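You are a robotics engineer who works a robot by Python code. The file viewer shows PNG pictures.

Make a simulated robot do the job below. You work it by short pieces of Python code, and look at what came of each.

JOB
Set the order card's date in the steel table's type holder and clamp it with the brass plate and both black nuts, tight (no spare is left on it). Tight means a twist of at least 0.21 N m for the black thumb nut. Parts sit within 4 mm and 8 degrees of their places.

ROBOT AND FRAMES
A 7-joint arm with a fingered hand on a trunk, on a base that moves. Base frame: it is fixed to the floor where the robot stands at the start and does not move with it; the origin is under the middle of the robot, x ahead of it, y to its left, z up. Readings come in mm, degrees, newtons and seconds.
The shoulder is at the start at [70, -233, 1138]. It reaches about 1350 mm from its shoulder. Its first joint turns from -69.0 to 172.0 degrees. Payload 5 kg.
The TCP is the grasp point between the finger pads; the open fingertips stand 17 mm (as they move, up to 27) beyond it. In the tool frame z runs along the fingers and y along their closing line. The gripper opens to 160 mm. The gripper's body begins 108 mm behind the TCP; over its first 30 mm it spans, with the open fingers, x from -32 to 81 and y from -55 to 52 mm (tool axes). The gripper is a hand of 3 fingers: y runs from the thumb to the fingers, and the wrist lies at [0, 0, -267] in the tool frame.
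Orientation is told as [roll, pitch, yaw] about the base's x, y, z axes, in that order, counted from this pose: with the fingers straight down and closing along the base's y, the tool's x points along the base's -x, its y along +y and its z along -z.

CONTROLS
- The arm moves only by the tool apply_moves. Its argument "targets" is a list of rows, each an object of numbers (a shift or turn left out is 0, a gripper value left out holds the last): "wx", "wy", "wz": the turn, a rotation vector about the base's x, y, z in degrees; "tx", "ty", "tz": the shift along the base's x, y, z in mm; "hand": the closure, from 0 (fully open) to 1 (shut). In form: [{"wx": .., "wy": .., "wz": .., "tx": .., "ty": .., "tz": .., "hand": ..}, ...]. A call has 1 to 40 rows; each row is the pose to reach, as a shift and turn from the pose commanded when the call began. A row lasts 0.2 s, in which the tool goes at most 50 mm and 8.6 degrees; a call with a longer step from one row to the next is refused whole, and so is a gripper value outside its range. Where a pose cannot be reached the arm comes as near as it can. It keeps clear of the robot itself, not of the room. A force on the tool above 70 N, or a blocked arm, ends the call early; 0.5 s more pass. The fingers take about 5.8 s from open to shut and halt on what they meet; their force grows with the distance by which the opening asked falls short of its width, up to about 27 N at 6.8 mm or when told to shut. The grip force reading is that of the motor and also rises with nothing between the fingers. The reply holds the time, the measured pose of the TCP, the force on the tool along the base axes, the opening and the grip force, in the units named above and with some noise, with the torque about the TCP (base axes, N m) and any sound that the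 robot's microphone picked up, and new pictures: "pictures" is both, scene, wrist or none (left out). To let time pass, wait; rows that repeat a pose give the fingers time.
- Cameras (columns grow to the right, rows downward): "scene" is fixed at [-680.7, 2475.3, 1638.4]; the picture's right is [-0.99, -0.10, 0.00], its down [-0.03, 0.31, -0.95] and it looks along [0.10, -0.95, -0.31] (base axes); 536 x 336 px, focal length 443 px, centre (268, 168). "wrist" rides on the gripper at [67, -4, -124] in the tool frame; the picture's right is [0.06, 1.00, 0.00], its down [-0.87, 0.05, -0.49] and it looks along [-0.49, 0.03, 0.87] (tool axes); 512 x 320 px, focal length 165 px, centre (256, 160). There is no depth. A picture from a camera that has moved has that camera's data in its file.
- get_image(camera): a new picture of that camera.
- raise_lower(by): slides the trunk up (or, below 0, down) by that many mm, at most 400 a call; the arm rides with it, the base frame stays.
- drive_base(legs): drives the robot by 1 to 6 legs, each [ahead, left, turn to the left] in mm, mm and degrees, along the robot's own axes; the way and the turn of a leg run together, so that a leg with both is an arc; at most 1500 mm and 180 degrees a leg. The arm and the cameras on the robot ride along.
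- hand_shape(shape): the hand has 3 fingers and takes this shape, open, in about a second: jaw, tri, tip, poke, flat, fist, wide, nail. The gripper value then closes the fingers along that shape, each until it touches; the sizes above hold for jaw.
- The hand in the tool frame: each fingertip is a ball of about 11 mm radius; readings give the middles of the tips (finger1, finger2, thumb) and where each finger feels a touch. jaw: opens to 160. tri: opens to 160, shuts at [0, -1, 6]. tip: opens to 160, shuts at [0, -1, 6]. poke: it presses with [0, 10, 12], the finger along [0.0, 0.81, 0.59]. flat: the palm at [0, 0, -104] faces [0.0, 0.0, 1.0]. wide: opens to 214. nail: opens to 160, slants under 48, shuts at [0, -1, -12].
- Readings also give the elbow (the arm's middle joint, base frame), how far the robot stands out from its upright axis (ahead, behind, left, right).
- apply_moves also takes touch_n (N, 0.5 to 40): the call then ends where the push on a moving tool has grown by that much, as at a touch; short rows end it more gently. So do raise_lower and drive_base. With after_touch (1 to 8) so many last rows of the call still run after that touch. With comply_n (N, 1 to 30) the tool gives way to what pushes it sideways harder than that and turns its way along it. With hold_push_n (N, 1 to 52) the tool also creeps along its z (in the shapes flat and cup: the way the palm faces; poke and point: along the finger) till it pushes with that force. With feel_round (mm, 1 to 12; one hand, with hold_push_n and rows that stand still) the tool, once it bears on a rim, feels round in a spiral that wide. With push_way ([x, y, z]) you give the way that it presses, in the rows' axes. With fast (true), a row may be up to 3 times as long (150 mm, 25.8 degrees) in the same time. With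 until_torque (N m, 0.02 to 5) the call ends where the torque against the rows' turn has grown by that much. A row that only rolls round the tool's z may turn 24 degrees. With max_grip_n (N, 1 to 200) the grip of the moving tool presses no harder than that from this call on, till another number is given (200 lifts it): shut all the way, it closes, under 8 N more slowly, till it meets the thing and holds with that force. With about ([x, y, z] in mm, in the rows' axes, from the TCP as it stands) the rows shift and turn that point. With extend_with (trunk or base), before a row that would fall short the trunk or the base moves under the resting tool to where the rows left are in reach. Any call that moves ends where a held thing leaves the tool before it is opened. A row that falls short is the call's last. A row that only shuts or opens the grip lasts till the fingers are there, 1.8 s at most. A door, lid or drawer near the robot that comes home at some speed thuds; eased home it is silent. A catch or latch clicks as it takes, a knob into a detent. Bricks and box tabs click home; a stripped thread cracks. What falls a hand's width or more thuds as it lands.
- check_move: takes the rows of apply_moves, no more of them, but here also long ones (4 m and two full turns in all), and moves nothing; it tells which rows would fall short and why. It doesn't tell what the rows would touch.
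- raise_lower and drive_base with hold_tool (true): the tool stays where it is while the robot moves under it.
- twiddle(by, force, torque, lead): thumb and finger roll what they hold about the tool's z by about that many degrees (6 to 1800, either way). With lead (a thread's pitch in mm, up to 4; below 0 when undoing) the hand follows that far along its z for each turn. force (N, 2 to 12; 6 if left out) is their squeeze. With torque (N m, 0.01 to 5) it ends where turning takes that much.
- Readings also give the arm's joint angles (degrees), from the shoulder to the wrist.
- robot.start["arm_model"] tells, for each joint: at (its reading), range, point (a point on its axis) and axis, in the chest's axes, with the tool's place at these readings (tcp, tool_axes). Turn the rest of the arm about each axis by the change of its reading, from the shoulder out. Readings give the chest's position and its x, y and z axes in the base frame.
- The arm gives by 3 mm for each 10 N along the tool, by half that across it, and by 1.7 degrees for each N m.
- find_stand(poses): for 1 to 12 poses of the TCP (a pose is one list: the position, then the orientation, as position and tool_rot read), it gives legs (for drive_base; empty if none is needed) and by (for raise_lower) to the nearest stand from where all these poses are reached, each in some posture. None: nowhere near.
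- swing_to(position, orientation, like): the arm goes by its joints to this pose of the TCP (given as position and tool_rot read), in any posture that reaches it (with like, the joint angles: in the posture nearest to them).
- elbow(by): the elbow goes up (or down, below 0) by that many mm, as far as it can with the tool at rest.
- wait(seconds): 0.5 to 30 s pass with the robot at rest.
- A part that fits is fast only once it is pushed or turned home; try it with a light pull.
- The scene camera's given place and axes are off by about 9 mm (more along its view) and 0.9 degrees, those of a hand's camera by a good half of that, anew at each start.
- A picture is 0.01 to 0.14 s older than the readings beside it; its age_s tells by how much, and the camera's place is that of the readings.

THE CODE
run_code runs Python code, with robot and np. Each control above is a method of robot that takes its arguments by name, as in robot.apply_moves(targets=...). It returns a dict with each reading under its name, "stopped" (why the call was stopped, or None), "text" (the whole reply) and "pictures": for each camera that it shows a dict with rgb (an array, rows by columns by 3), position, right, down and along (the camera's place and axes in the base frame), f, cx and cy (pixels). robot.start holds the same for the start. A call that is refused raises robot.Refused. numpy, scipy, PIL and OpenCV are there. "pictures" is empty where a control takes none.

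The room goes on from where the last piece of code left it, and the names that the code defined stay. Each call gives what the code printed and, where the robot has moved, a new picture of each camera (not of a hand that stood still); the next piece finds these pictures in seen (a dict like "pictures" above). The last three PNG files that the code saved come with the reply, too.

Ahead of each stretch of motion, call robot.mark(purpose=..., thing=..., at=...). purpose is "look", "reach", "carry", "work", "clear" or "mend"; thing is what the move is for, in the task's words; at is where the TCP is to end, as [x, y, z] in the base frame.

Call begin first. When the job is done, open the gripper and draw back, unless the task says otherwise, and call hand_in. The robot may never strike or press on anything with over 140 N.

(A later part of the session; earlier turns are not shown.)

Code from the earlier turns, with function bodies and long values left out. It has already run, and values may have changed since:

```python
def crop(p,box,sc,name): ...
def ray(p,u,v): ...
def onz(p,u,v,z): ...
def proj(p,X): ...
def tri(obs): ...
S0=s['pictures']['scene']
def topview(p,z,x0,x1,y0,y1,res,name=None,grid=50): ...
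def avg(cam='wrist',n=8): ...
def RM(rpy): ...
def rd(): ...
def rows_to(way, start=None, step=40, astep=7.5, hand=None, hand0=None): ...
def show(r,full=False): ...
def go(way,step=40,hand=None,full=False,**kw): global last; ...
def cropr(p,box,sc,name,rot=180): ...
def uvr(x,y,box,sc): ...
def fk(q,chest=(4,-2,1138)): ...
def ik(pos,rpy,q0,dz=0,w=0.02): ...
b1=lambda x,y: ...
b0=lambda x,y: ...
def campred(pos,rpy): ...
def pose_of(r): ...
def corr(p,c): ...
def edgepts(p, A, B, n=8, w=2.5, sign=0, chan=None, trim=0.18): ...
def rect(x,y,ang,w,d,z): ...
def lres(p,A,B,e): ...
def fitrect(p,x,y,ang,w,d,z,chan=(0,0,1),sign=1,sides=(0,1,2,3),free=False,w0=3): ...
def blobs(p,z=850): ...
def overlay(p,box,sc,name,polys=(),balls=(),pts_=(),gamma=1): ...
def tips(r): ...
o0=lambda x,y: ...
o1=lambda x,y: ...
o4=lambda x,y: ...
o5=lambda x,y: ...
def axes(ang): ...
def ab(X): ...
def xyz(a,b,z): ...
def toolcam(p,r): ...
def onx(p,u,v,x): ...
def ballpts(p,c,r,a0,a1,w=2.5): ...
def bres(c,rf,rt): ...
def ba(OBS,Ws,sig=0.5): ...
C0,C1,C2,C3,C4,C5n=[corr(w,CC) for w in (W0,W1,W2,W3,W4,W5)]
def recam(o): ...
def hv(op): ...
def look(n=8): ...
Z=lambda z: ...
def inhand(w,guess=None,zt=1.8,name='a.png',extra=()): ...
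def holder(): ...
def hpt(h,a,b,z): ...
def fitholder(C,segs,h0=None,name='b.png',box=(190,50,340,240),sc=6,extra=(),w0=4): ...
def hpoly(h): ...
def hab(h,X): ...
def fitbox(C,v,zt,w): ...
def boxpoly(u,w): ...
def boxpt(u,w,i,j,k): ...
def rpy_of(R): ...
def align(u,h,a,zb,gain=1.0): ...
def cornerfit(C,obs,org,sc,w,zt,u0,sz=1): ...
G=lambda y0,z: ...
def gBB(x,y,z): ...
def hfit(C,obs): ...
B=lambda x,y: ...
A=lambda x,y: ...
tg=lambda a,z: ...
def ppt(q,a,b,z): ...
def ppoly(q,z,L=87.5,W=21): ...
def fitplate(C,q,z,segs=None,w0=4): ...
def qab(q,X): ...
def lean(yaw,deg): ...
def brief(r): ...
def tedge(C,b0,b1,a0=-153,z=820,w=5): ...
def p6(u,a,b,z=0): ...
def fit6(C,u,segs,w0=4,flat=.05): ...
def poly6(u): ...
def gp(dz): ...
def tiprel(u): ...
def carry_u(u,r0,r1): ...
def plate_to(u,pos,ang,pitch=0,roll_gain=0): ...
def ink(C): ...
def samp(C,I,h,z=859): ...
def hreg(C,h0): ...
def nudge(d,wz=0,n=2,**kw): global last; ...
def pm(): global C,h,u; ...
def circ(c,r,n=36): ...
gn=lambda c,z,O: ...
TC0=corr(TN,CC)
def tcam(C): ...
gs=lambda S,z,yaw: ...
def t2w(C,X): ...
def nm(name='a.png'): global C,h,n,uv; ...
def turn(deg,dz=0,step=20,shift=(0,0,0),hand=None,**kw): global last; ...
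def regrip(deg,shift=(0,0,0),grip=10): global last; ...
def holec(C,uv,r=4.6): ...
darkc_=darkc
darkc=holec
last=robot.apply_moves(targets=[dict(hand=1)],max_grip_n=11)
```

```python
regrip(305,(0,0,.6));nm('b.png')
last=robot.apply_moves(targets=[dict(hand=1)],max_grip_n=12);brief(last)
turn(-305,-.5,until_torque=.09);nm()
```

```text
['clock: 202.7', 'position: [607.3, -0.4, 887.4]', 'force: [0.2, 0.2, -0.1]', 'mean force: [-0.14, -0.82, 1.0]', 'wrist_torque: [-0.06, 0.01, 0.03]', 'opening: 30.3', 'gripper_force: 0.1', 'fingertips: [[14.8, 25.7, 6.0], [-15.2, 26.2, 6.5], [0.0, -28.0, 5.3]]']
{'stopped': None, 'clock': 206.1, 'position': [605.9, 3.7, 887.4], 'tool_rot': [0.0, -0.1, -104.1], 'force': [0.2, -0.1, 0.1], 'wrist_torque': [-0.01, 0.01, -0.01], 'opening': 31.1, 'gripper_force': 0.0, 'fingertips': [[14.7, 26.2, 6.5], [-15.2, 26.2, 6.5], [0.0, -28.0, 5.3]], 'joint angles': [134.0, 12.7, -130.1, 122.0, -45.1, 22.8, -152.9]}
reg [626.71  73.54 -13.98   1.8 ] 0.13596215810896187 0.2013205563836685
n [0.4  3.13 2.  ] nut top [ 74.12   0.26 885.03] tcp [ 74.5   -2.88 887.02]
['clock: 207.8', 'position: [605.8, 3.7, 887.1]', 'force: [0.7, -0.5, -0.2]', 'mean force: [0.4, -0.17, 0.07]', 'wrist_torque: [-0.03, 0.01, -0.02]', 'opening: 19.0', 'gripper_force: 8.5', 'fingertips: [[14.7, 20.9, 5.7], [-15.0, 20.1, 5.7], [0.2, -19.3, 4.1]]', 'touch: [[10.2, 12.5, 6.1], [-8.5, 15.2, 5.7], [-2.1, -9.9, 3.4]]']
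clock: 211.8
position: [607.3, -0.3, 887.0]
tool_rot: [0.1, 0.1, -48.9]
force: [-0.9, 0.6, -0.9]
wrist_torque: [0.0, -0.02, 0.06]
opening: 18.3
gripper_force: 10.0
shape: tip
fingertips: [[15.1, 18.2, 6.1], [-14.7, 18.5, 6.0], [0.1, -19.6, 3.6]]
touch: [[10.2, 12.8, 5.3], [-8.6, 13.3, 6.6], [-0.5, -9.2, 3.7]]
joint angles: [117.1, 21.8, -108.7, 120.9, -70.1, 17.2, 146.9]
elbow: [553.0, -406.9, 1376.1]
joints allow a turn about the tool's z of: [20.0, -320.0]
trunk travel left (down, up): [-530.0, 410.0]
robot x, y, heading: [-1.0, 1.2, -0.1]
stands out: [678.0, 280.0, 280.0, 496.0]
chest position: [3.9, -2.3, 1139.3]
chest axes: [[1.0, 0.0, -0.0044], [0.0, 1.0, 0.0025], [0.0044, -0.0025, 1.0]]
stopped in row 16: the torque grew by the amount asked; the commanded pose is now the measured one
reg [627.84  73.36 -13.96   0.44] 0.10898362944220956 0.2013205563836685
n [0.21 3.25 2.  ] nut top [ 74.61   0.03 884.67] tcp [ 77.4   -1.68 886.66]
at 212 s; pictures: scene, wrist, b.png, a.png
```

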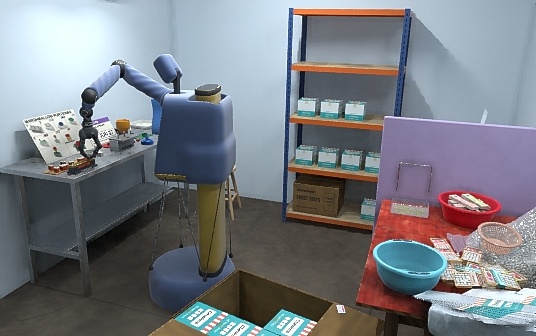

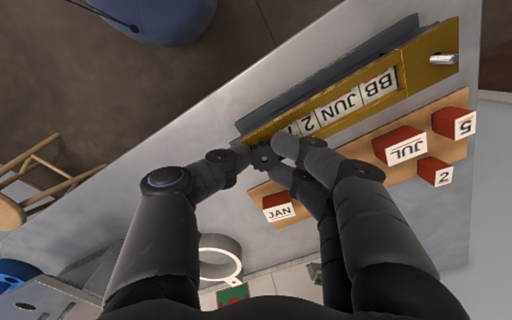

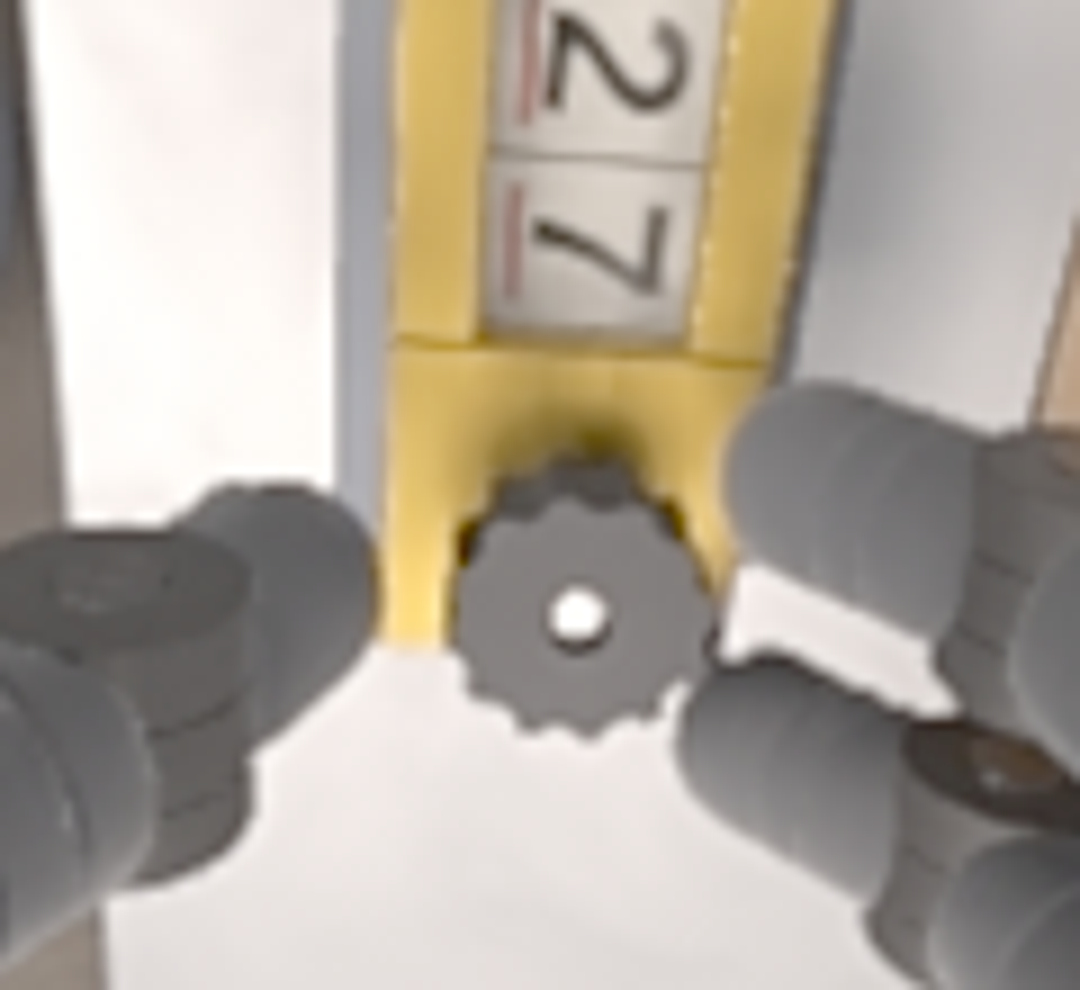

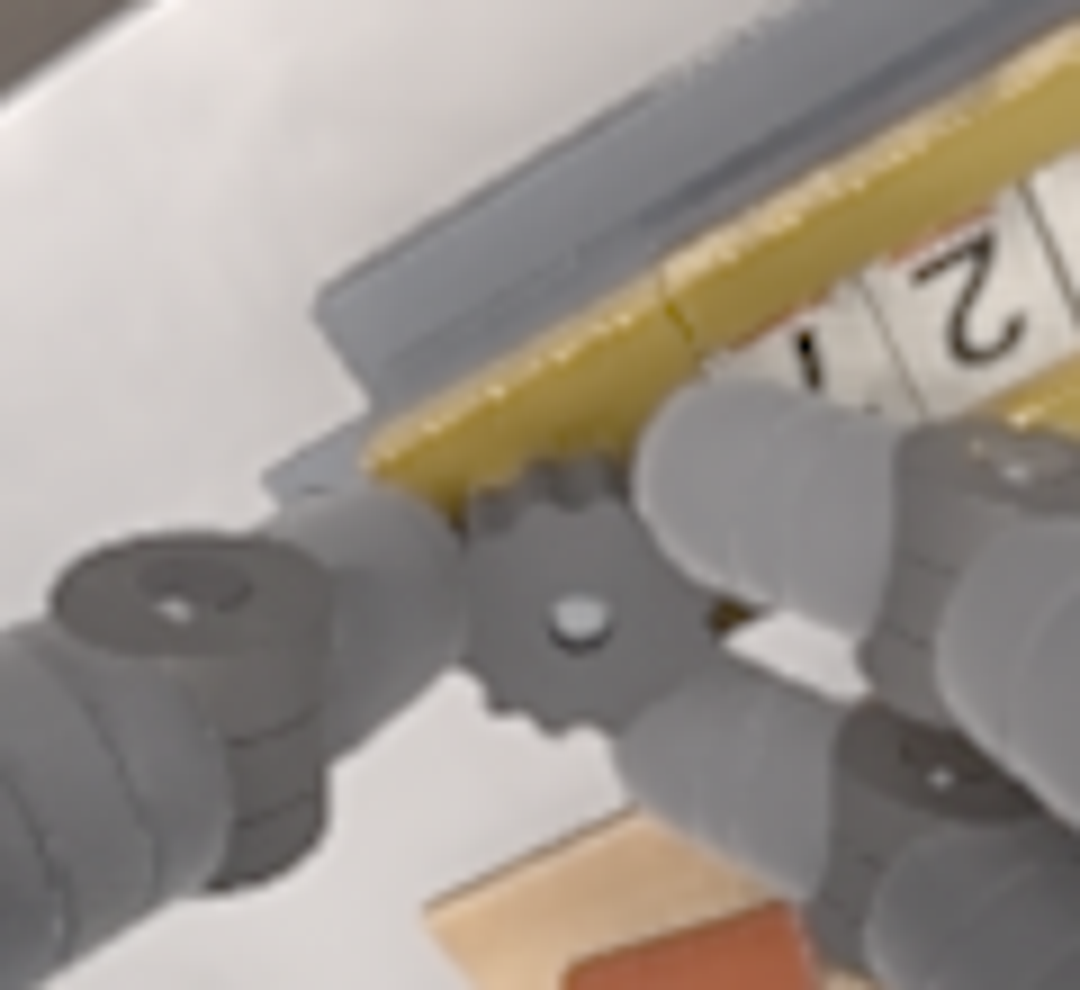

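```python
regrip(135,(0,0,-.4));nm('b.png')
last=robot.apply_moves(targets=[dict(hand=1)]*2,max_grip_n=26);brief(last)
turn(-90,0,step=3,until_torque=.27);nm()
```

```text
['clock: 212.9', 'position: [607.4, -0.6, 887.1]', 'force: [0.5, -0.5, 0.3]', 'mean force: [-0.11, 0.39, 0.12]', 'wrist_torque: [0.0, -0.02, -0.03]', 'opening: 31.8', 'gripper_force: 0.1', 'fingertips: [[15.4, 26.0, 5.7], [-14.8, 25.8, 5.7], [-0.1, -28.0, 3.8]]']
{'stopped': None, 'clock': 214.8, 'position': [614.1, 0.0, 886.9], 'tool_rot': [0.2, -0.2, 85.9], 'force': [-0.2, -0.2, 0.5], 'wrist_torque': [-0.01, 0.04, 0.01], 'opening': 31.9, 'gripper_force': 0.1, 'fingertips': [[15.4, 26.0, 5.7], [-15.3, 25.3, 7.3], [-0.1, -28.0, 3.8]], 'joint angles': [123.5, 19.0, -117.4, 120.5, -60.9, 19.6, 13.0]}
reg [628.94  74.42 -13.97   1.69] 0.10572688757923249 0.2013205563836685
n [-1.73  3.55  2.  ] nut top [ 73.5   -0.34 882.48] tcp [ 74.61   3.46 884.45]
['clock: 216.2', 'position: [613.6, 0.3, 887.4]', 'force: [-0.9, 0.0, 2.8]', 'mean force: [-0.7, -0.19, 2.74]', 'wrist_torque: [0.17, 0.36, 0.02]', 'opening: 16.7', 'gripper_force: 25.9', 'fingertips: [[15.0, 16.3, 5.4], [-15.2, 22.9, 7.3], [-0.5, -17.5, 4.6]]', 'touch: [[10.9, 11.4, 5.8], [-8.8, 22.1, 19.3], [0.4, -9.7, 4.8]]']
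clock: 223.4
position: [611.2, -2.0, 885.2]
tool_rot: [0.6, 0.0, 38.0]
force: [0.4, -1.0, 0.1]
wrist_torque: [0.04, -0.01, 0.22]
opening: 15.8
gripper_force: 26.3
shape: tip
fingertips: [[15.0, 16.3, 5.4], [-14.5, 19.4, 6.3], [-0.5, -18.0, 4.1]]
touch: [[8.9, 11.5, 5.9], [-9.8, 13.3, 6.1], [1.3, -9.1, 4.7]]
joint angles: [120.7, 20.7, -113.8, 120.6, -64.7, 18.7, 60.0]
elbow: [539.6, -400.2, 1405.2]
joints allow a turn about the tool's z of: [110.0, -240.0]
trunk travel left (down, up): [-531.0, 409.0]
robot x, y, heading: [-1.0, 1.2, -0.1]
stands out: [669.0, 280.0, 280.0, 490.0]
chest position: [5.1, -3.3, 1140.2]
chest axes: [[1.0, 0.0, -0.0045], [0.0, 1.0, 0.0028], [0.0045, -0.0028, 1.0]]
stopped in row 17: the torque grew by the amount asked; the commanded pose is now the measured one
reg [629.72  75.09 -15.44   0.6 ] 0.2098296145602221 0.2013205563836685
n [-1.81  3.87  2.  ] nut top [ 75.13   2.1  884.11] tcp [ 78.91   4.15 886.06]
at 223 s; pictures: scene, wrist, b.png, a.png
```

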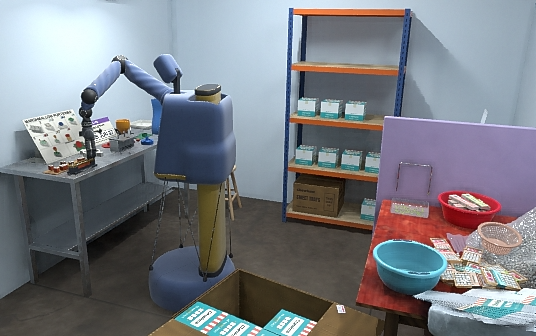

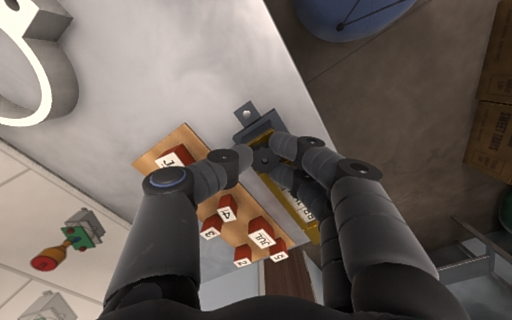

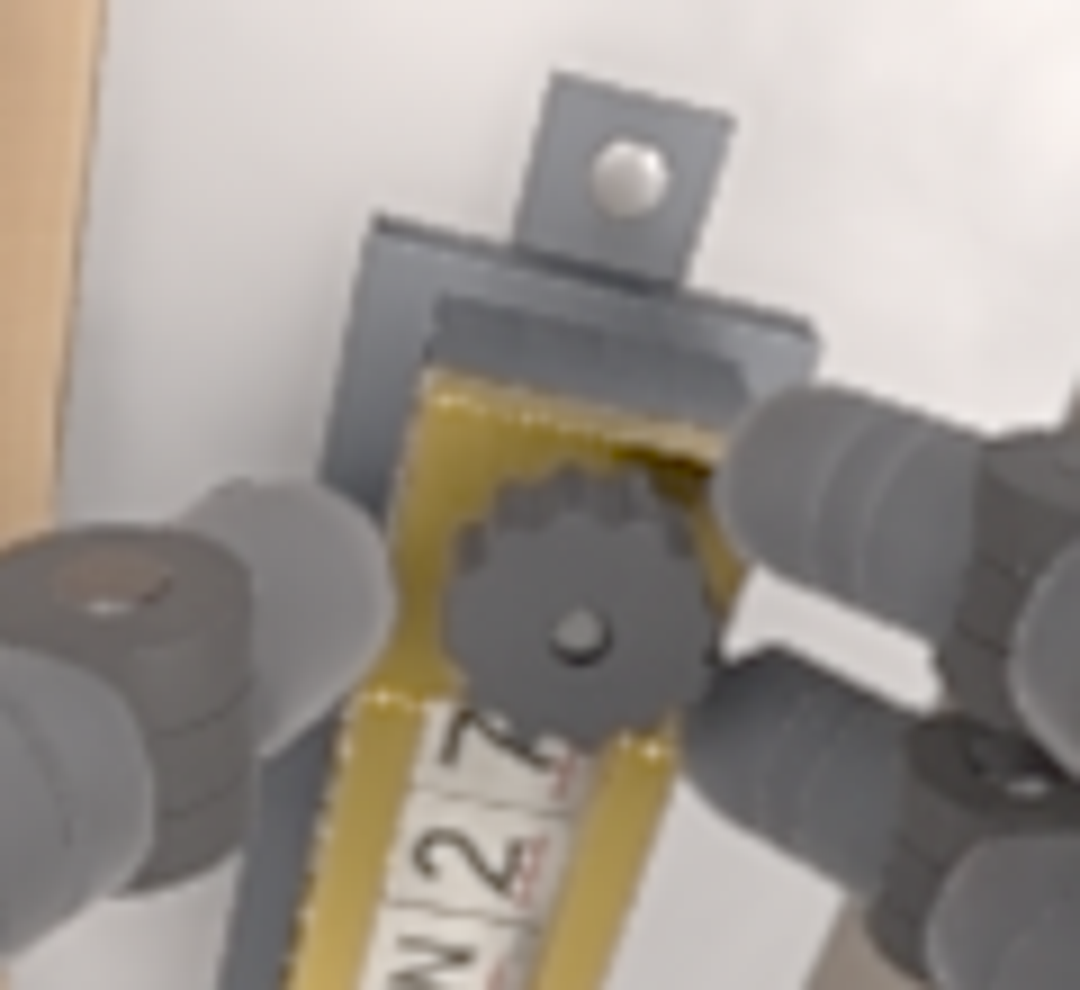

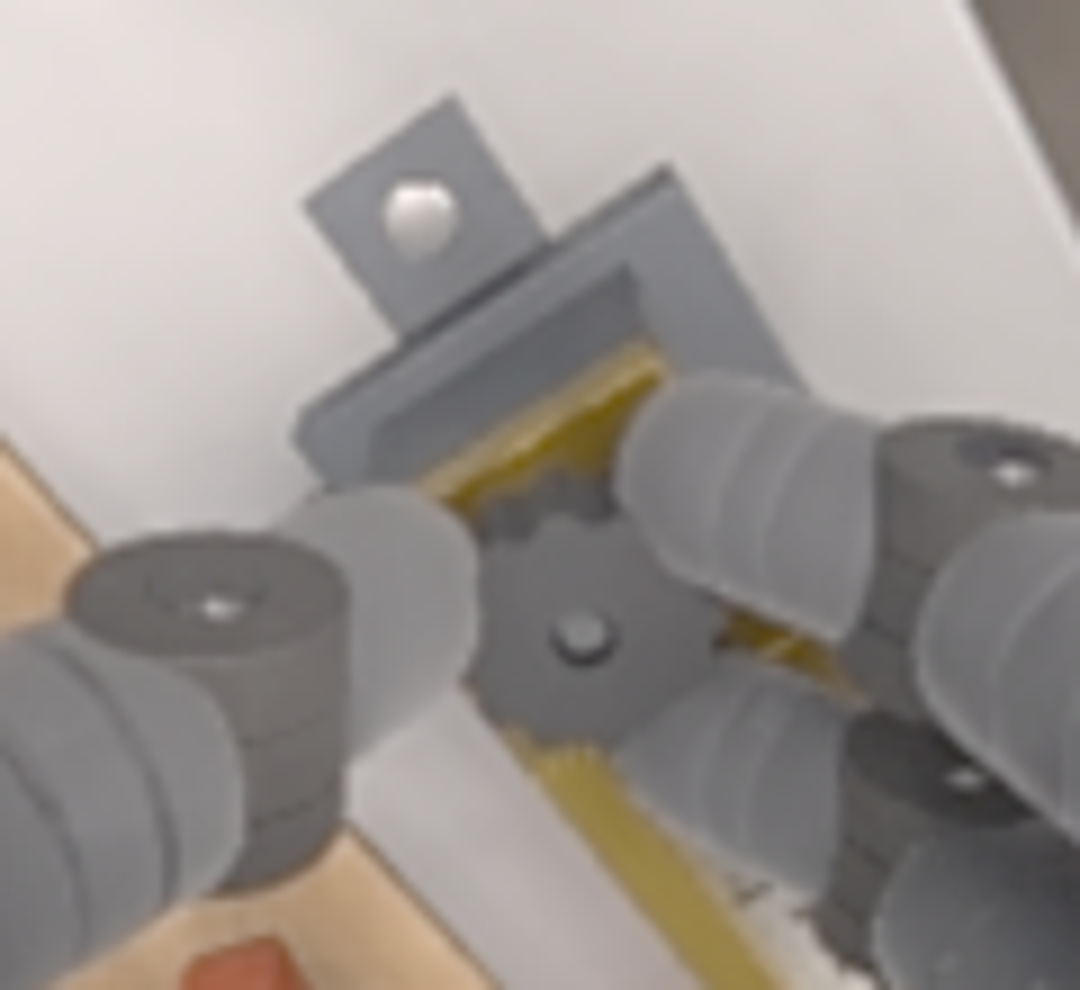

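```python
def torq(n=3):
    global last
    t=[last['wrist_torque']]
    for i in range(n): last=robot.wait(seconds=.5);t.append(last['wrist_torque'])
    print('torques',np.array(t)[:,2],np.mean(t,0));brief(last)
def knurl(C,uv):
    c=onz(TC0,*uv,2);g=C['rgb'].astype(float).mean(2);return c
turn(-7,0,step=2.4);torq();nm()
```

```text
clock: 224.3
position: [610.7, -2.4, 885.2]
tool_rot: [0.6, 0.3, 31.5]
force: [1.0, -1.6, 1.2]
wrist_torque: [0.03, 0.0, 0.35]
opening: 16.3
gripper_force: 25.4
shape: tip
fingertips: [[14.7, 15.6, 5.8], [-14.6, 20.8, 5.9], [-0.5, -18.0, 4.1]]
touch: [[9.0, 12.5, 6.2], [-11.3, 13.9, 6.6], [1.0, -8.4, 3.6]]
joint angles: [120.3, 20.9, -113.2, 120.6, -65.4, 18.6, 66.3]
elbow: [542.7, -400.9, 1399.4]
joints allow a turn about the tool's z of: [100.0, -240.0]
trunk travel left (down, up): [-531.0, 409.0]
robot x, y, heading: [-1.0, 1.2, -0.1]
stands out: [666.0, 280.0, 280.0, 492.0]
chest position: [5.1, -3.4, 1140.2]
chest axes: [[1.0, 0.0001, -0.0045], [-0.0001, 1.0, 0.0029], [0.0045, -0.0029, 1.0]]
torques [0.35 0.34 0.32 0.33] [0.05 0.   0.34]
['clock: 225.8', 'position: [610.7, -2.4, 885.2]', 'force: [1.3, -0.4, -0.1]', 'mean force: [0.83, -1.45, -0.05]', 'wrist_torque: [0.07, 0.01, 0.33]', 'opening: 16.3', 'gripper_force: 26.8', 'fingertips: [[14.7, 15.6, 5.8], [-14.6, 20.8, 5.9], [-0.5, -18.0, 4.1]]', 'touch: [[8.8, 11.7, 6.1], [-10.7, 14.3, 6.3], [1.2, -8.6, 3.9]]']
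reg [619.46  50.29  -5.51  34.44] 0.20762322812992723 0.2013205563836685
n [-1.97  4.12  2.  ] nut top [ 49.03  -2.75 850.97] tcp [ 53.53  -1.82 852.92]
at 226 s; pictures: scene, wrist, a.png
```

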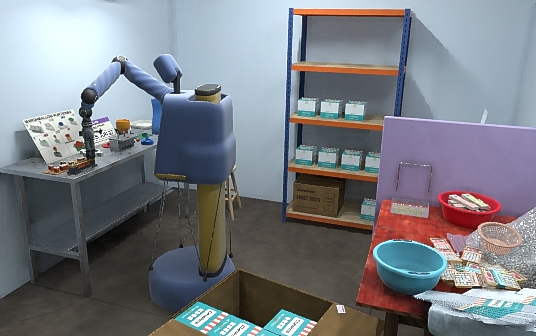

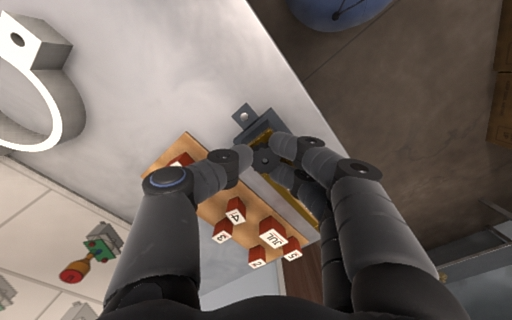

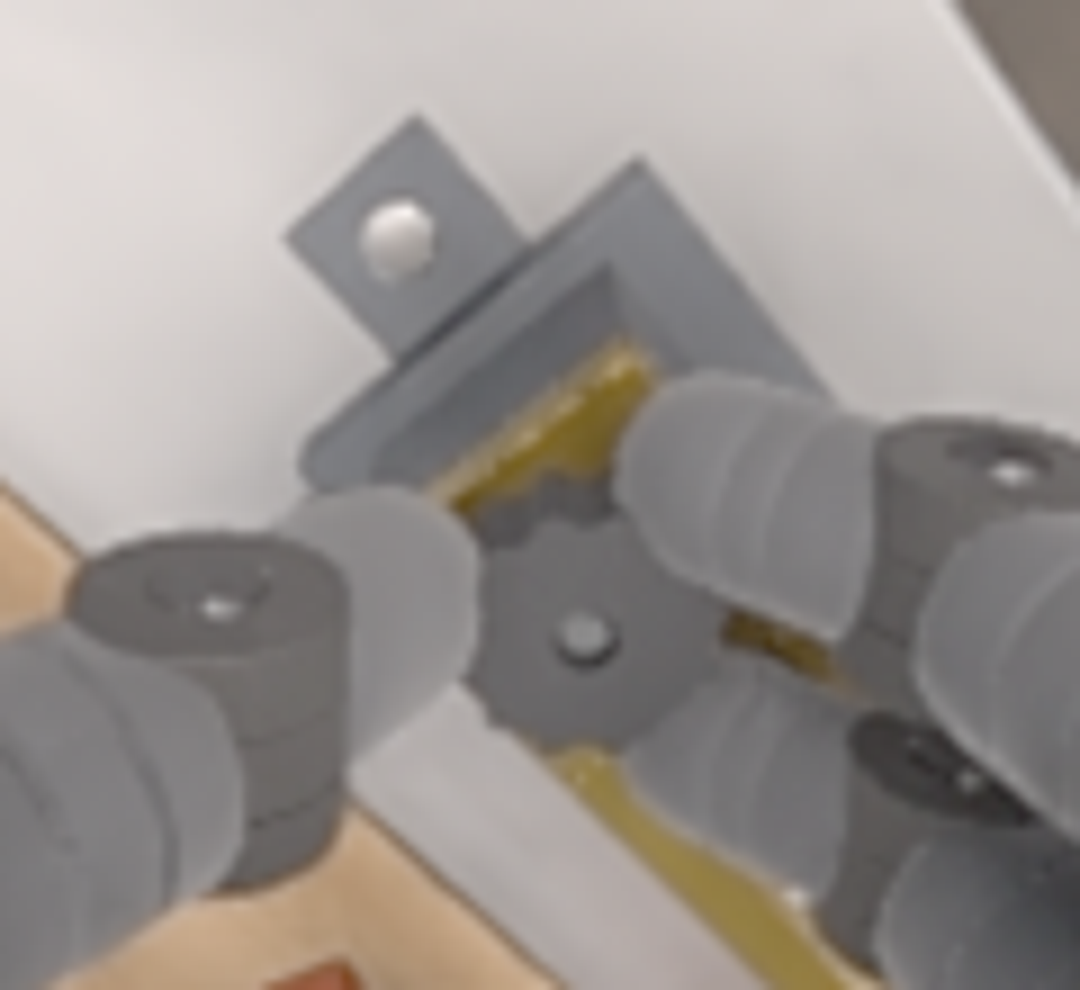

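```python
robot.mark(purpose='clear',thing='first black nut',at=(np.array(last['position'])+Z(40)).tolist())
last=robot.apply_moves(targets=[dict(hand=hv(36))]);brief(last)
u3=lambda x,y:(C3,*uvr(x,y,(150,90,370,280),6));u4=lambda x,y:(C4,*uvr(x,y,(0,90,170,280),6))
print('funnel foot',tri([u3(997,760),u4(670,812)]))
ft=tri([u3(997,760),u4(670,812)])[0]
for z in (960,980,1000,1020): print(z,[round(np.linalg.norm((onz(*u3(x,y),z)-ft)[:2])) for x,y in((972,520),(1120,402),(1180,660))],[round(np.linalg.norm((onz(C2,70+x/10,130+y/10,z)-ft)[:2])) for x,y in((245,470),(420,330))])
print('machine stud L',tri([(C3,346.5,104),(C2,282.5,106),(C4,101,93)]),'mid',tri([(C3,296,103),(C2,235,104),(C4,50,90)]))
print('machine corner',tri([(C3,354,57),(C2,296,62.5),(C4,130,41)]))
print('green corner',tri([(C3,162,120),(C2,121,113)]),tri([(C3,89,119),(C2,46,108.5)]),tri([(C3,107.5,160),(C2,68.5,151)]))
print('blue',[onz(C3,*uv_,821).round() for uv_ in((71,95),(86,127),(55,82))],[onz(C2,*uv_,821).round() for uv_ in((28,84),(42,118))])
print('nut2',onz(C2,101,165.5,832),'black tray',onz(C2,91,190,840),onz(C2,106,219,840))
print('card',tri([(C4,*uvr(965,265,(0,90,170,280),6)),(C3,*uvr(1130,250,(150,90,370,280),6))]),onz(C4,*uvr(690,637,(0,90,170,280),6),822))
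p=np.array(last['position']);o=last['tool_rot']
for yaw in (31,-14):
  way=[(p+Z(40),o),([640,-250,1050],[0,0,yaw]),([680,-550,1065],[0,0,yaw]),([680,-815,1065],[0,0,yaw]),([680,-815,840],[0,0,yaw])]
  print(robot.check_move(targets=rows_to(way,(p,o),step=50))['text'])
for dz in (0,150,250):
  for pos in ([680,-815,1065],[680,-815,840]): print(dz,ik(np.array(pos),[0,0,0],last['joint angles'],dz))
```

```text
['clock: 226.9', 'position: [610.7, -2.1, 885.2]', 'force: [0.9, 0.5, 0.8]', 'mean force: [-0.26, -0.93, 0.87]', 'wrist_torque: [0.03, -0.01, -0.04]', 'opening: 39.8', 'gripper_force: 0.1', 'fingertips: [[15.0, 29.9, 6.6], [-14.9, 32.8, 5.5], [0.4, -30.0, 5.0]]', 'touch: [-, [-13.8, 31.9, 17.5], -]']
funnel foot (array([ 659.4, -629.1,  824.7]), [[0.0, -0.1], [-0.0, 0.1]])
960 [46, 70, 38] [63, 43]
980 [50, 47, 49] [46, 51]
1000 [61, 27, 64] [41, 66]
1020 [75, 22, 79] [53, 86]
machine stud L (array([ 576.1, -340.3,  957.5]), [[-0.2, -0.5], [0.2, 1.0], [-0.3, -0.6]]) mid (array([ 561.1, -408.8,  950.6]), [[-0.2, 0.4], [0.2, 0.1], [-0.4, -0.6]])
machine corner (array([ 523.6, -306.6,  904.8]), [[-0.0, -0.3], [0.2, -0.3], [0.1, 0.7]])
green corner (array([ 555.9, -690.2,  824.6]), [[-0.0, -0.4], [0.0, 0.4]]) (array([ 516.3, -864.3,  813.9]), [[-0.0, -0.2], [0.0, 0.2]]) (array([ 625.5, -903.7,  805.9]), [[0.0, -0.3], [-0.1, 0.3]])
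blue [array([ 462., -858.,  821.]), array([ 531., -878.,  821.]), array([ 433., -871.,  821.])] [array([ 465., -853.,  821.]), array([ 533., -882.,  821.])]
nut2 [ 670.73 -814.15  832.  ] black tray [ 735.89 -883.6   840.  ] [ 850.27 -914.14  840.  ]
card (array([ 791.9, -695.1,  963.4]), [[-0.2, 0.4], [0.1, -0.3]]) [ 731.84 -704.7   822.  ]
would fall short: row 15, 16, 17, 18, 19, 20, 21, 22, 23, 24 (row 15: joint 3, 5 at its end (1 is at the shoulder); short by 39.0 mm and 0.0 degrees; another posture of the arm reaches the last pose; with extend_with the robot looks for a place from which the rows are in reach)
fingertips at the last pose, as now bent (base frame): [[653.0, -798.0, 834.0], [677.0, -780.0, 834.0], [696.0, -841.0, 835.0]]
would fall short: row 16, 17, 18, 19, 20, 21, 22, 23, 24, 25 (row 16: joint 3, 5 at its end (1 is at the shoulder); short by 42.0 mm and 0.0 degrees; another posture of the arm reaches the last pose; with extend_with the robot looks for a place from which the rows are in reach)
fingertips at the last pose, as now bent (base frame): [[673.0, -784.0, 834.0], [703.0, -787.0, 834.0], [673.0, -845.0, 835.0]]
0 (array([ 148.,   64., -147.,   74.,  -84.,   21.,    1.]), np.float64(47.8), array([ 236., -731., 1344.]))
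0 (array([ 126.,   70., -136.,   76.,  -82.,   14.,    2.]), np.float64(0.0), array([ 258., -755., 1244.]))
150 (array([ 138.,   66., -146.,   75.,  -84.,   20.,    1.]), np.float64(0.0), array([ 257., -740., 1450.]))
150 (array([ 101.,   72., -119.,   74.,  -74.,    8.,    2.]), np.float64(0.0), array([ 271., -760., 1311.]))
250 (array([ 122.,   71., -133.,   76.,  -81.,   13.,    2.]), np.float64(0.0), array([ 259., -757., 1479.]))
250 (array([  85.,   71., -108.,   70.,  -68.,    6.,    0.]), np.float64(0.0), array([ 288., -753., 1357.]))
at 227 s; pictures: scene, wrist
```

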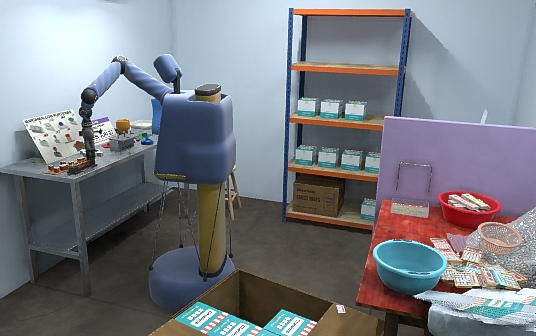

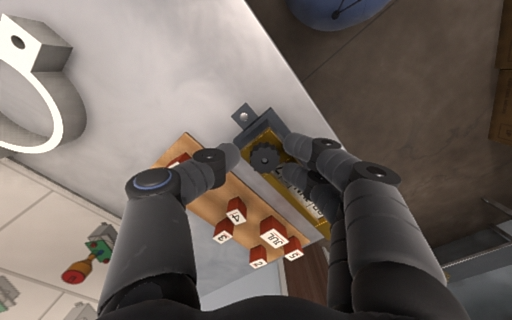

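```python
robot.mark(purpose='clear',thing='first black nut',at=(p+Z(200)).tolist())
last=robot.raise_lower(by=200);show(last,True)
p=np.array(last['position']);o=last['tool_rot']
CV=look()
way=[(p+[2,-15,-2],o,15),([650,-300,1055],[0,0,18],40),([675,-750,1045],[0,0,2],40),([676,-812,1035],[0,0,0],20),([676,-815,1010],[0,0,0],12)]
t=robot.check_move(targets=rows_to(way+[([676,-815,838],[0,0,0])],(p,o)))['text'];print(t)
if 'every row' in t:
    robot.mark(purpose='reach',thing='second black nut',at=[676,-815,839])
    go(way,full=True)
    C=look();topview(C,830,400,900,-1150,-550,.5,'a.png')
topview(CV,868,560,820,-150,230,.33,'b.png')
```

```text
clock: 229.9
position: [612.2, -3.2, 1084.5]
tool_rot: [0.4, 0.4, 31.0]
force: [-0.4, -0.8, -0.1]
wrist_torque: [0.01, -0.01, 0.01]
opening: 36.5
gripper_force: 0.0
shape: tip
fingertips: [[14.4, 29.6, 6.2], [-14.5, 27.8, 6.2], [0.4, -30.0, 5.0]]
joint angles: [120.4, 20.8, -113.4, 120.7, -65.2, 18.6, 67.0]
elbow: [540.1, -398.8, 1596.8]
trunk travel left (down, up): [-731.0, 209.0]
robot x, y, heading: [-1.0, 1.2, -0.1]
stands out: [666.0, 280.0, 280.0, 491.0]
chest position: [6.3, -3.9, 1339.9]
chest axes: [[1.0, 0.0, -0.0046], [0.0, 1.0, 0.0027], [0.0046, -0.0027, 1.0]]
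every row is in reach
fingertips at the last pose, as now bent (base frame): [[660.0, -786.0, 832.0], [690.0, -787.0, 832.0], [675.0, -845.0, 833.0]]
clock: 236.2
position: [675.1, -815.7, 1010.5]
tool_rot: [0.1, -0.2, 0.0]
force: [0.4, -0.2, -0.9]
wrist_torque: [0.02, -0.02, 0.0]
opening: 36.5
gripper_force: 0.1
shape: tip
fingertips: [[14.4, 29.6, 6.2], [-14.5, 27.8, 6.2], [0.4, -30.0, 5.0]]
joint angles: [127.1, 71.7, -138.0, 78.9, -79.6, 12.8, 3.6]
elbow: [245.9, -756.0, 1442.4]
joints allow a turn about the tool's z of: [170.0, -170.0]
trunk travel left (down, up): [-731.0, 209.0]
robot x, y, heading: [-1.0, 1.2, -0.1]
stands out: [720.0, 280.0, 280.0, 897.0]
chest position: [4.7, -8.2, 1340.4]
chest axes: [[1.0, 0.0, -0.0033], [0.0, 1.0, 0.0067], [0.0033, -0.0067, 1.0]]
at 236 s; pictures: scene, wrist, a.png, b.png
```

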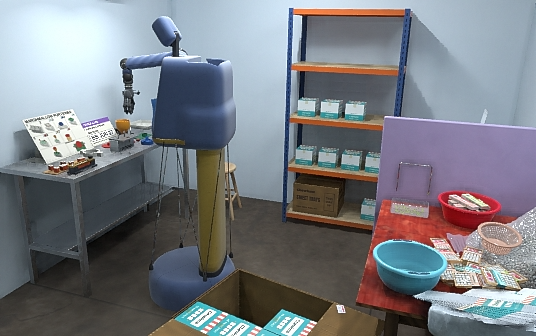

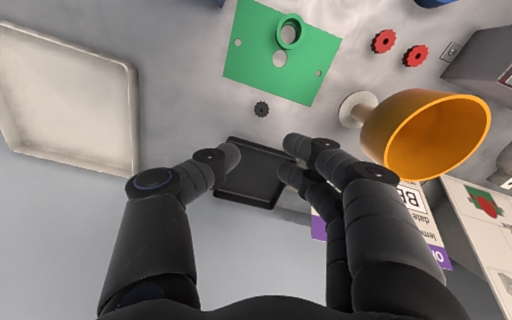

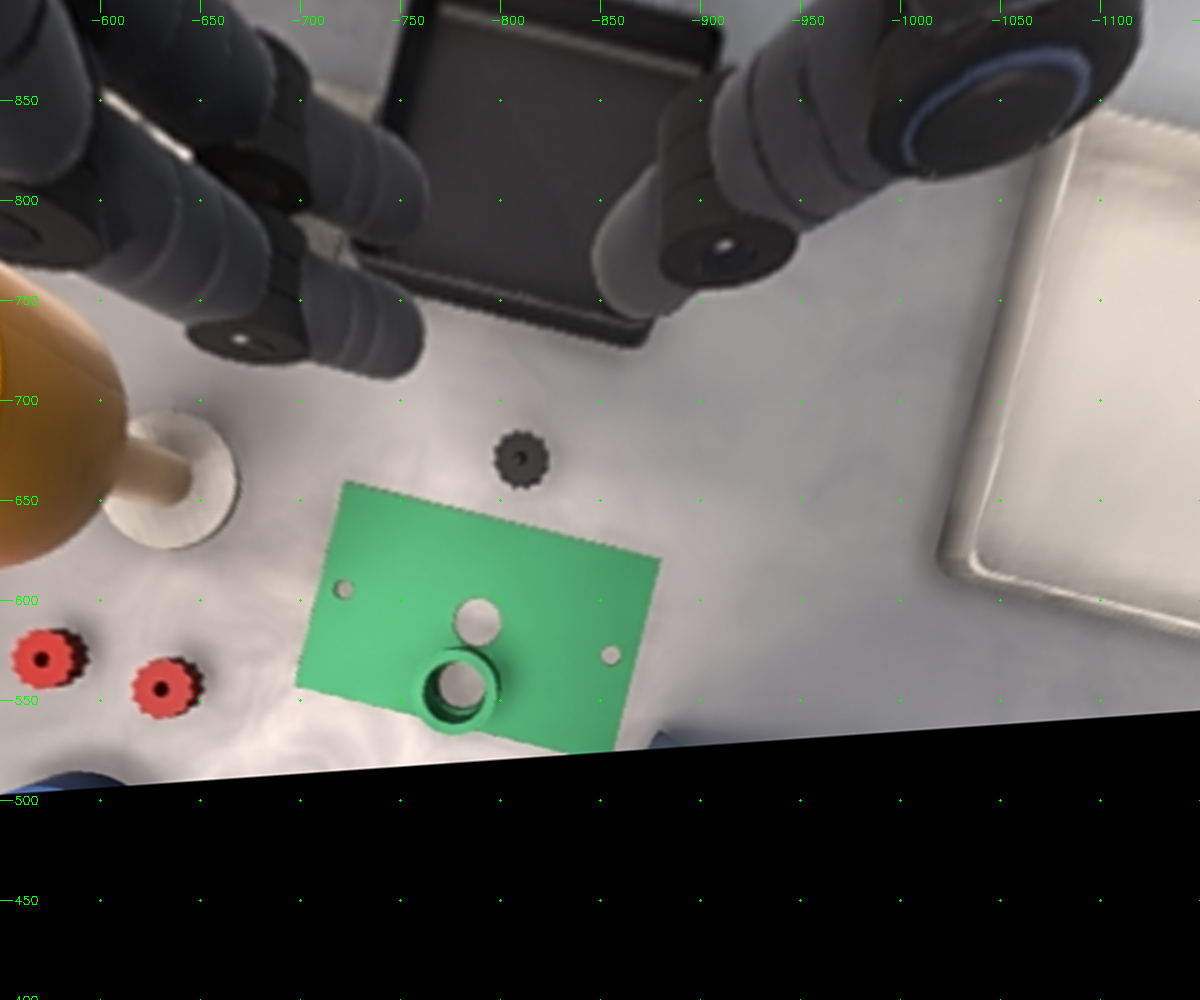

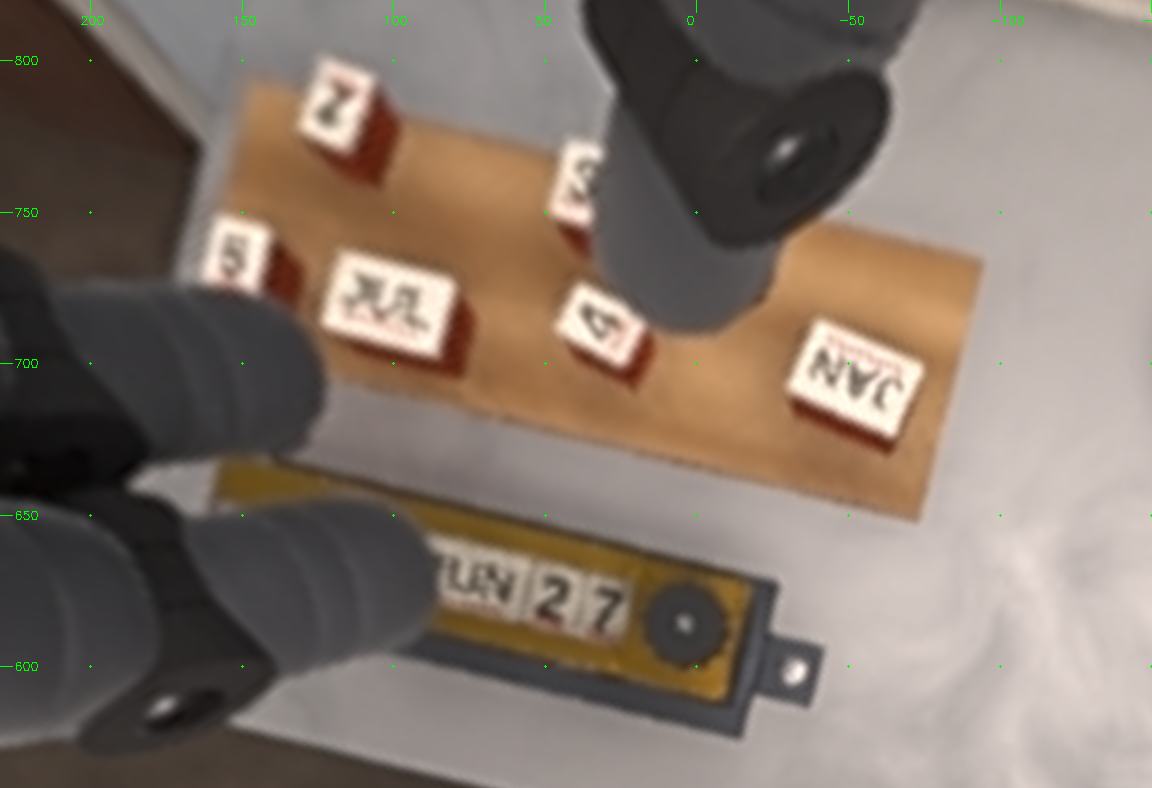

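```python
uv=darkc_(C,proj(C,[670.5,-810.5,830]),r=2.5);N2=onz(C,*uv,836.5);print(N2)
qj,_,_=ik(np.array([670,-814,839]),[0,0,-14],last['joint angles'],200);print(qj,fk(qj,(4,-2,1338))[2].round())
o_,d_=ray(S0,151.5,99);o2_,d2_=ray(S0,152.5,134);t1=(-878-o_[1])/d_[1];t2=(-878-o_[1])/d2_[1];print(o_+d_*t1,o2_+d2_*t2)
ON=[0,0,-14]
go([(gn(N2,960,ON),[0,0,-7],20),(gn(N2,890,ON),ON,16),(gn(N2,868,ON),ON,6)],full=True)
C=look();uv=darkc_(C,proj(C,N2));n2=onz(C,*uv,836.5);print(n2,t2w(C,[0,0,0]))
overlay(C,(200,90,320,200),9,'a.png',polys=[circ(n2,14),circ(n2,3),circ(n2-Z(10),14)],gamma=.5)
crop(avg('scene'),(90,40,200,160),8,'b.png')
```

```text
[ 670.14 -811.07  836.5 ]
[  92.   73. -113.   74.  -71.    6.   16.] [[  69. -147. 1339.]
 [  69. -235. 1339.]
 [ 118. -396. 1341.]
 [ 267. -762. 1332.]
 [ 667. -801. 1192.]
 [ 666. -812. 1099.]
 [ 665. -812. 1044.]]
[ 576.18 -878.   1067.79] [ 591.78 -878.    786.09]
clock: 239.0
position: [669.6, -814.9, 867.9]
tool_rot: [0.0, -0.1, -13.8]
force: [0.7, -0.3, -0.1]
wrist_torque: [0.03, 0.0, 0.02]
opening: 36.5
gripper_force: 0.0
shape: tip
fingertips: [[14.4, 29.6, 6.2], [-14.5, 27.8, 6.2], [0.4, -30.0, 5.0]]
joint angles: [105.3, 73.1, -125.7, 77.1, -70.3, 8.4, 18.0]
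elbow: [261.6, -761.5, 1369.7]
joints allow a turn about the tool's z of: [150.0, -190.0]
trunk travel left (down, up): [-731.0, 209.0]
robot x, y, heading: [-1.0, 1.2, -0.1]
stands out: [718.0, 280.0, 280.0, 897.0]
chest position: [3.7, -9.3, 1339.8]
chest axes: [[1.0, 0.0, -0.0034], [0.0, 1.0, 0.0067], [0.0034, -0.0067, 1.0]]
[ 670.32 -809.69  836.5 ] [ 669.21 -814.94  868.41]
at 239 s; pictures: scene, wrist, a.png, b.png
```

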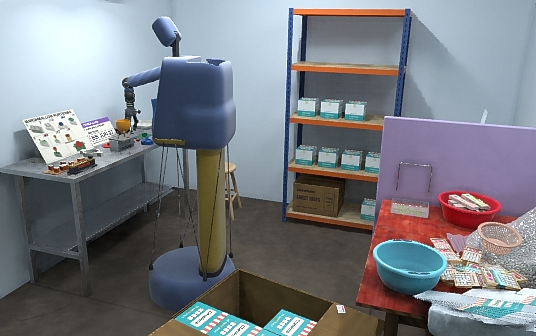

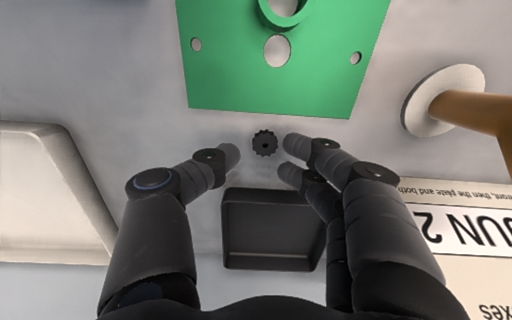

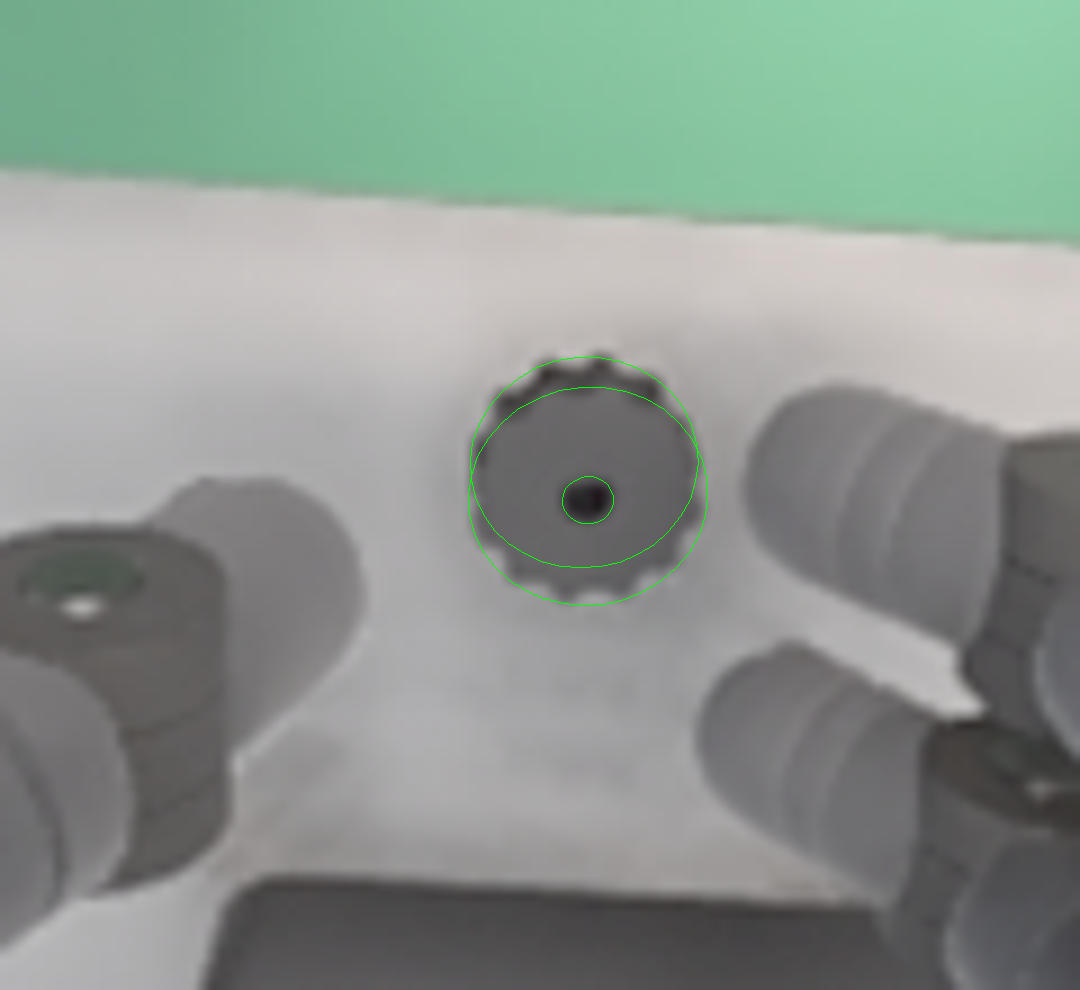

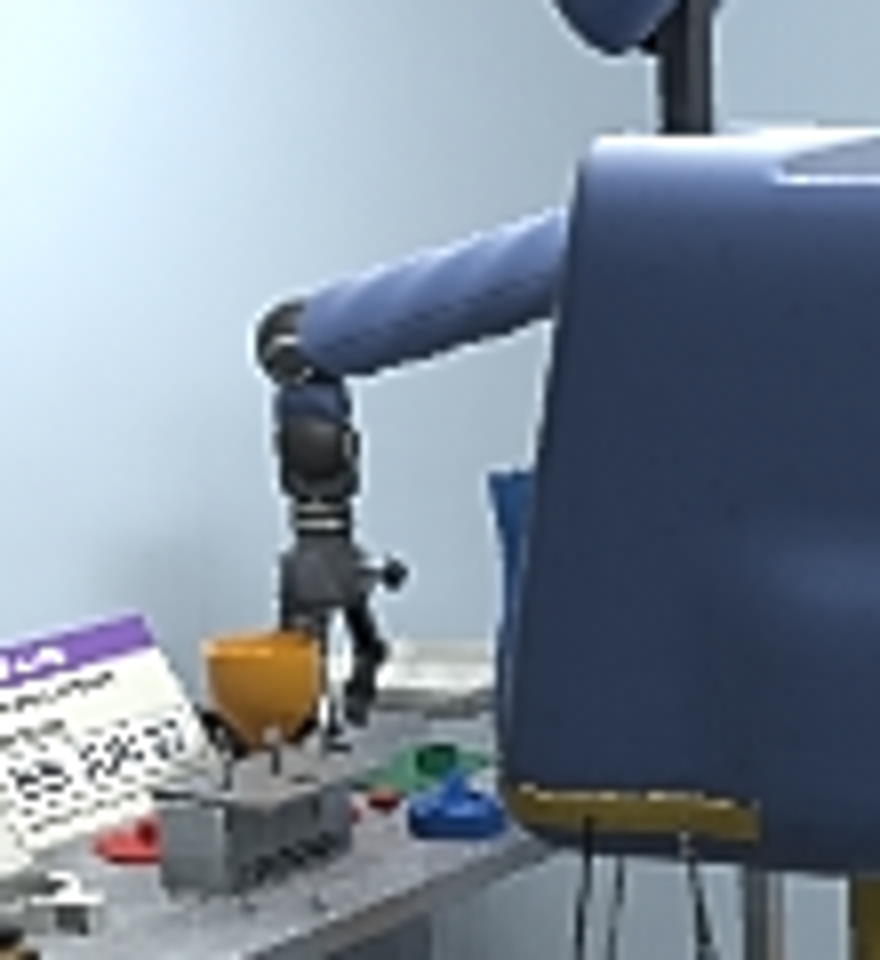

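```python
go([(gn(n2,846,ON),ON,5),(gn(n2,835,ON),ON,1.5)],touch_n=2);brief(last)
C=look();uv=darkc_(C,[265,159.5]);n=onz(TC0,*uv,2);print(uv,n)
if abs(n[0])<1.6 and last['stopped']:
    last=robot.apply_moves(targets=[dict(hand=1)]*2,max_grip_n=8);brief(last)
    C=look();uv=darkc_(C,uv);n=onz(TC0,*uv,2);print(n)
overlay(tcam(C),(200,90,320,200),9,'a.png',polys=[circ(n,14),circ(n,3),circ(n+Z(10),14)],gamma=.5)
```

```text
{'stopped': "stopped in row 13: the force on the tool changed by as much as was asked; the commanded pose now lies on the row's line, as far along as the tool got", 'clock': 242.0, 'position': [670.3, -810.6, 838.7], 'tool_rot': [-0.2, -0.1, -14.4], 'force': [0.0, 0.0, 1.0], 'wrist_torque': [0.02, 0.02, 0.03], 'opening': 37.1, 'gripper_force': 0.1, 'fingertips': [[14.4, 29.6, 6.2], [-14.5, 27.8, 6.2], [0.4, -30.0, 5.0]], 'joint angles': [102.0, 72.4, -125.3, 76.5, -67.4, 8.5, 19.1]}
['clock: 242.0', 'position: [670.3, -810.6, 838.7]', 'force: [0.0, 0.0, 1.0]', 'wrist_torque: [0.02, 0.02, 0.03]', 'opening: 37.1', 'gripper_force: 0.1', 'fingertips: [[14.4, 29.6, 6.2], [-14.5, 27.8, 6.2], [0.4, -30.0, 5.0]]', "stopped in row 13: the force on the tool changed by as much as was asked; the commanded pose now lies on the row's line, as far along as the tool got"]
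[263.45 159.02] [0.45 2.28 2.  ]
['clock: 243.9', 'position: [668.8, -811.4, 839.0]', 'force: [-0.4, 0.7, 0.0]', 'mean force: [0.12, -0.11, -0.02]', 'wrist_torque: [-0.02, -0.02, 0.04]', 'opening: 18.3', 'gripper_force: 6.1', 'fingertips: [[14.5, 20.7, 6.2], [-15.2, 18.0, 5.7], [0.4, -20.1, 5.1]]', 'touch: [[9.4, 15.1, 6.1], [-10.0, 11.4, 5.7], [2.2, -10.1, 4.9]]']
[0.72 2.33 2.  ]
at 244 s; pictures: scene, wrist, a.png
```

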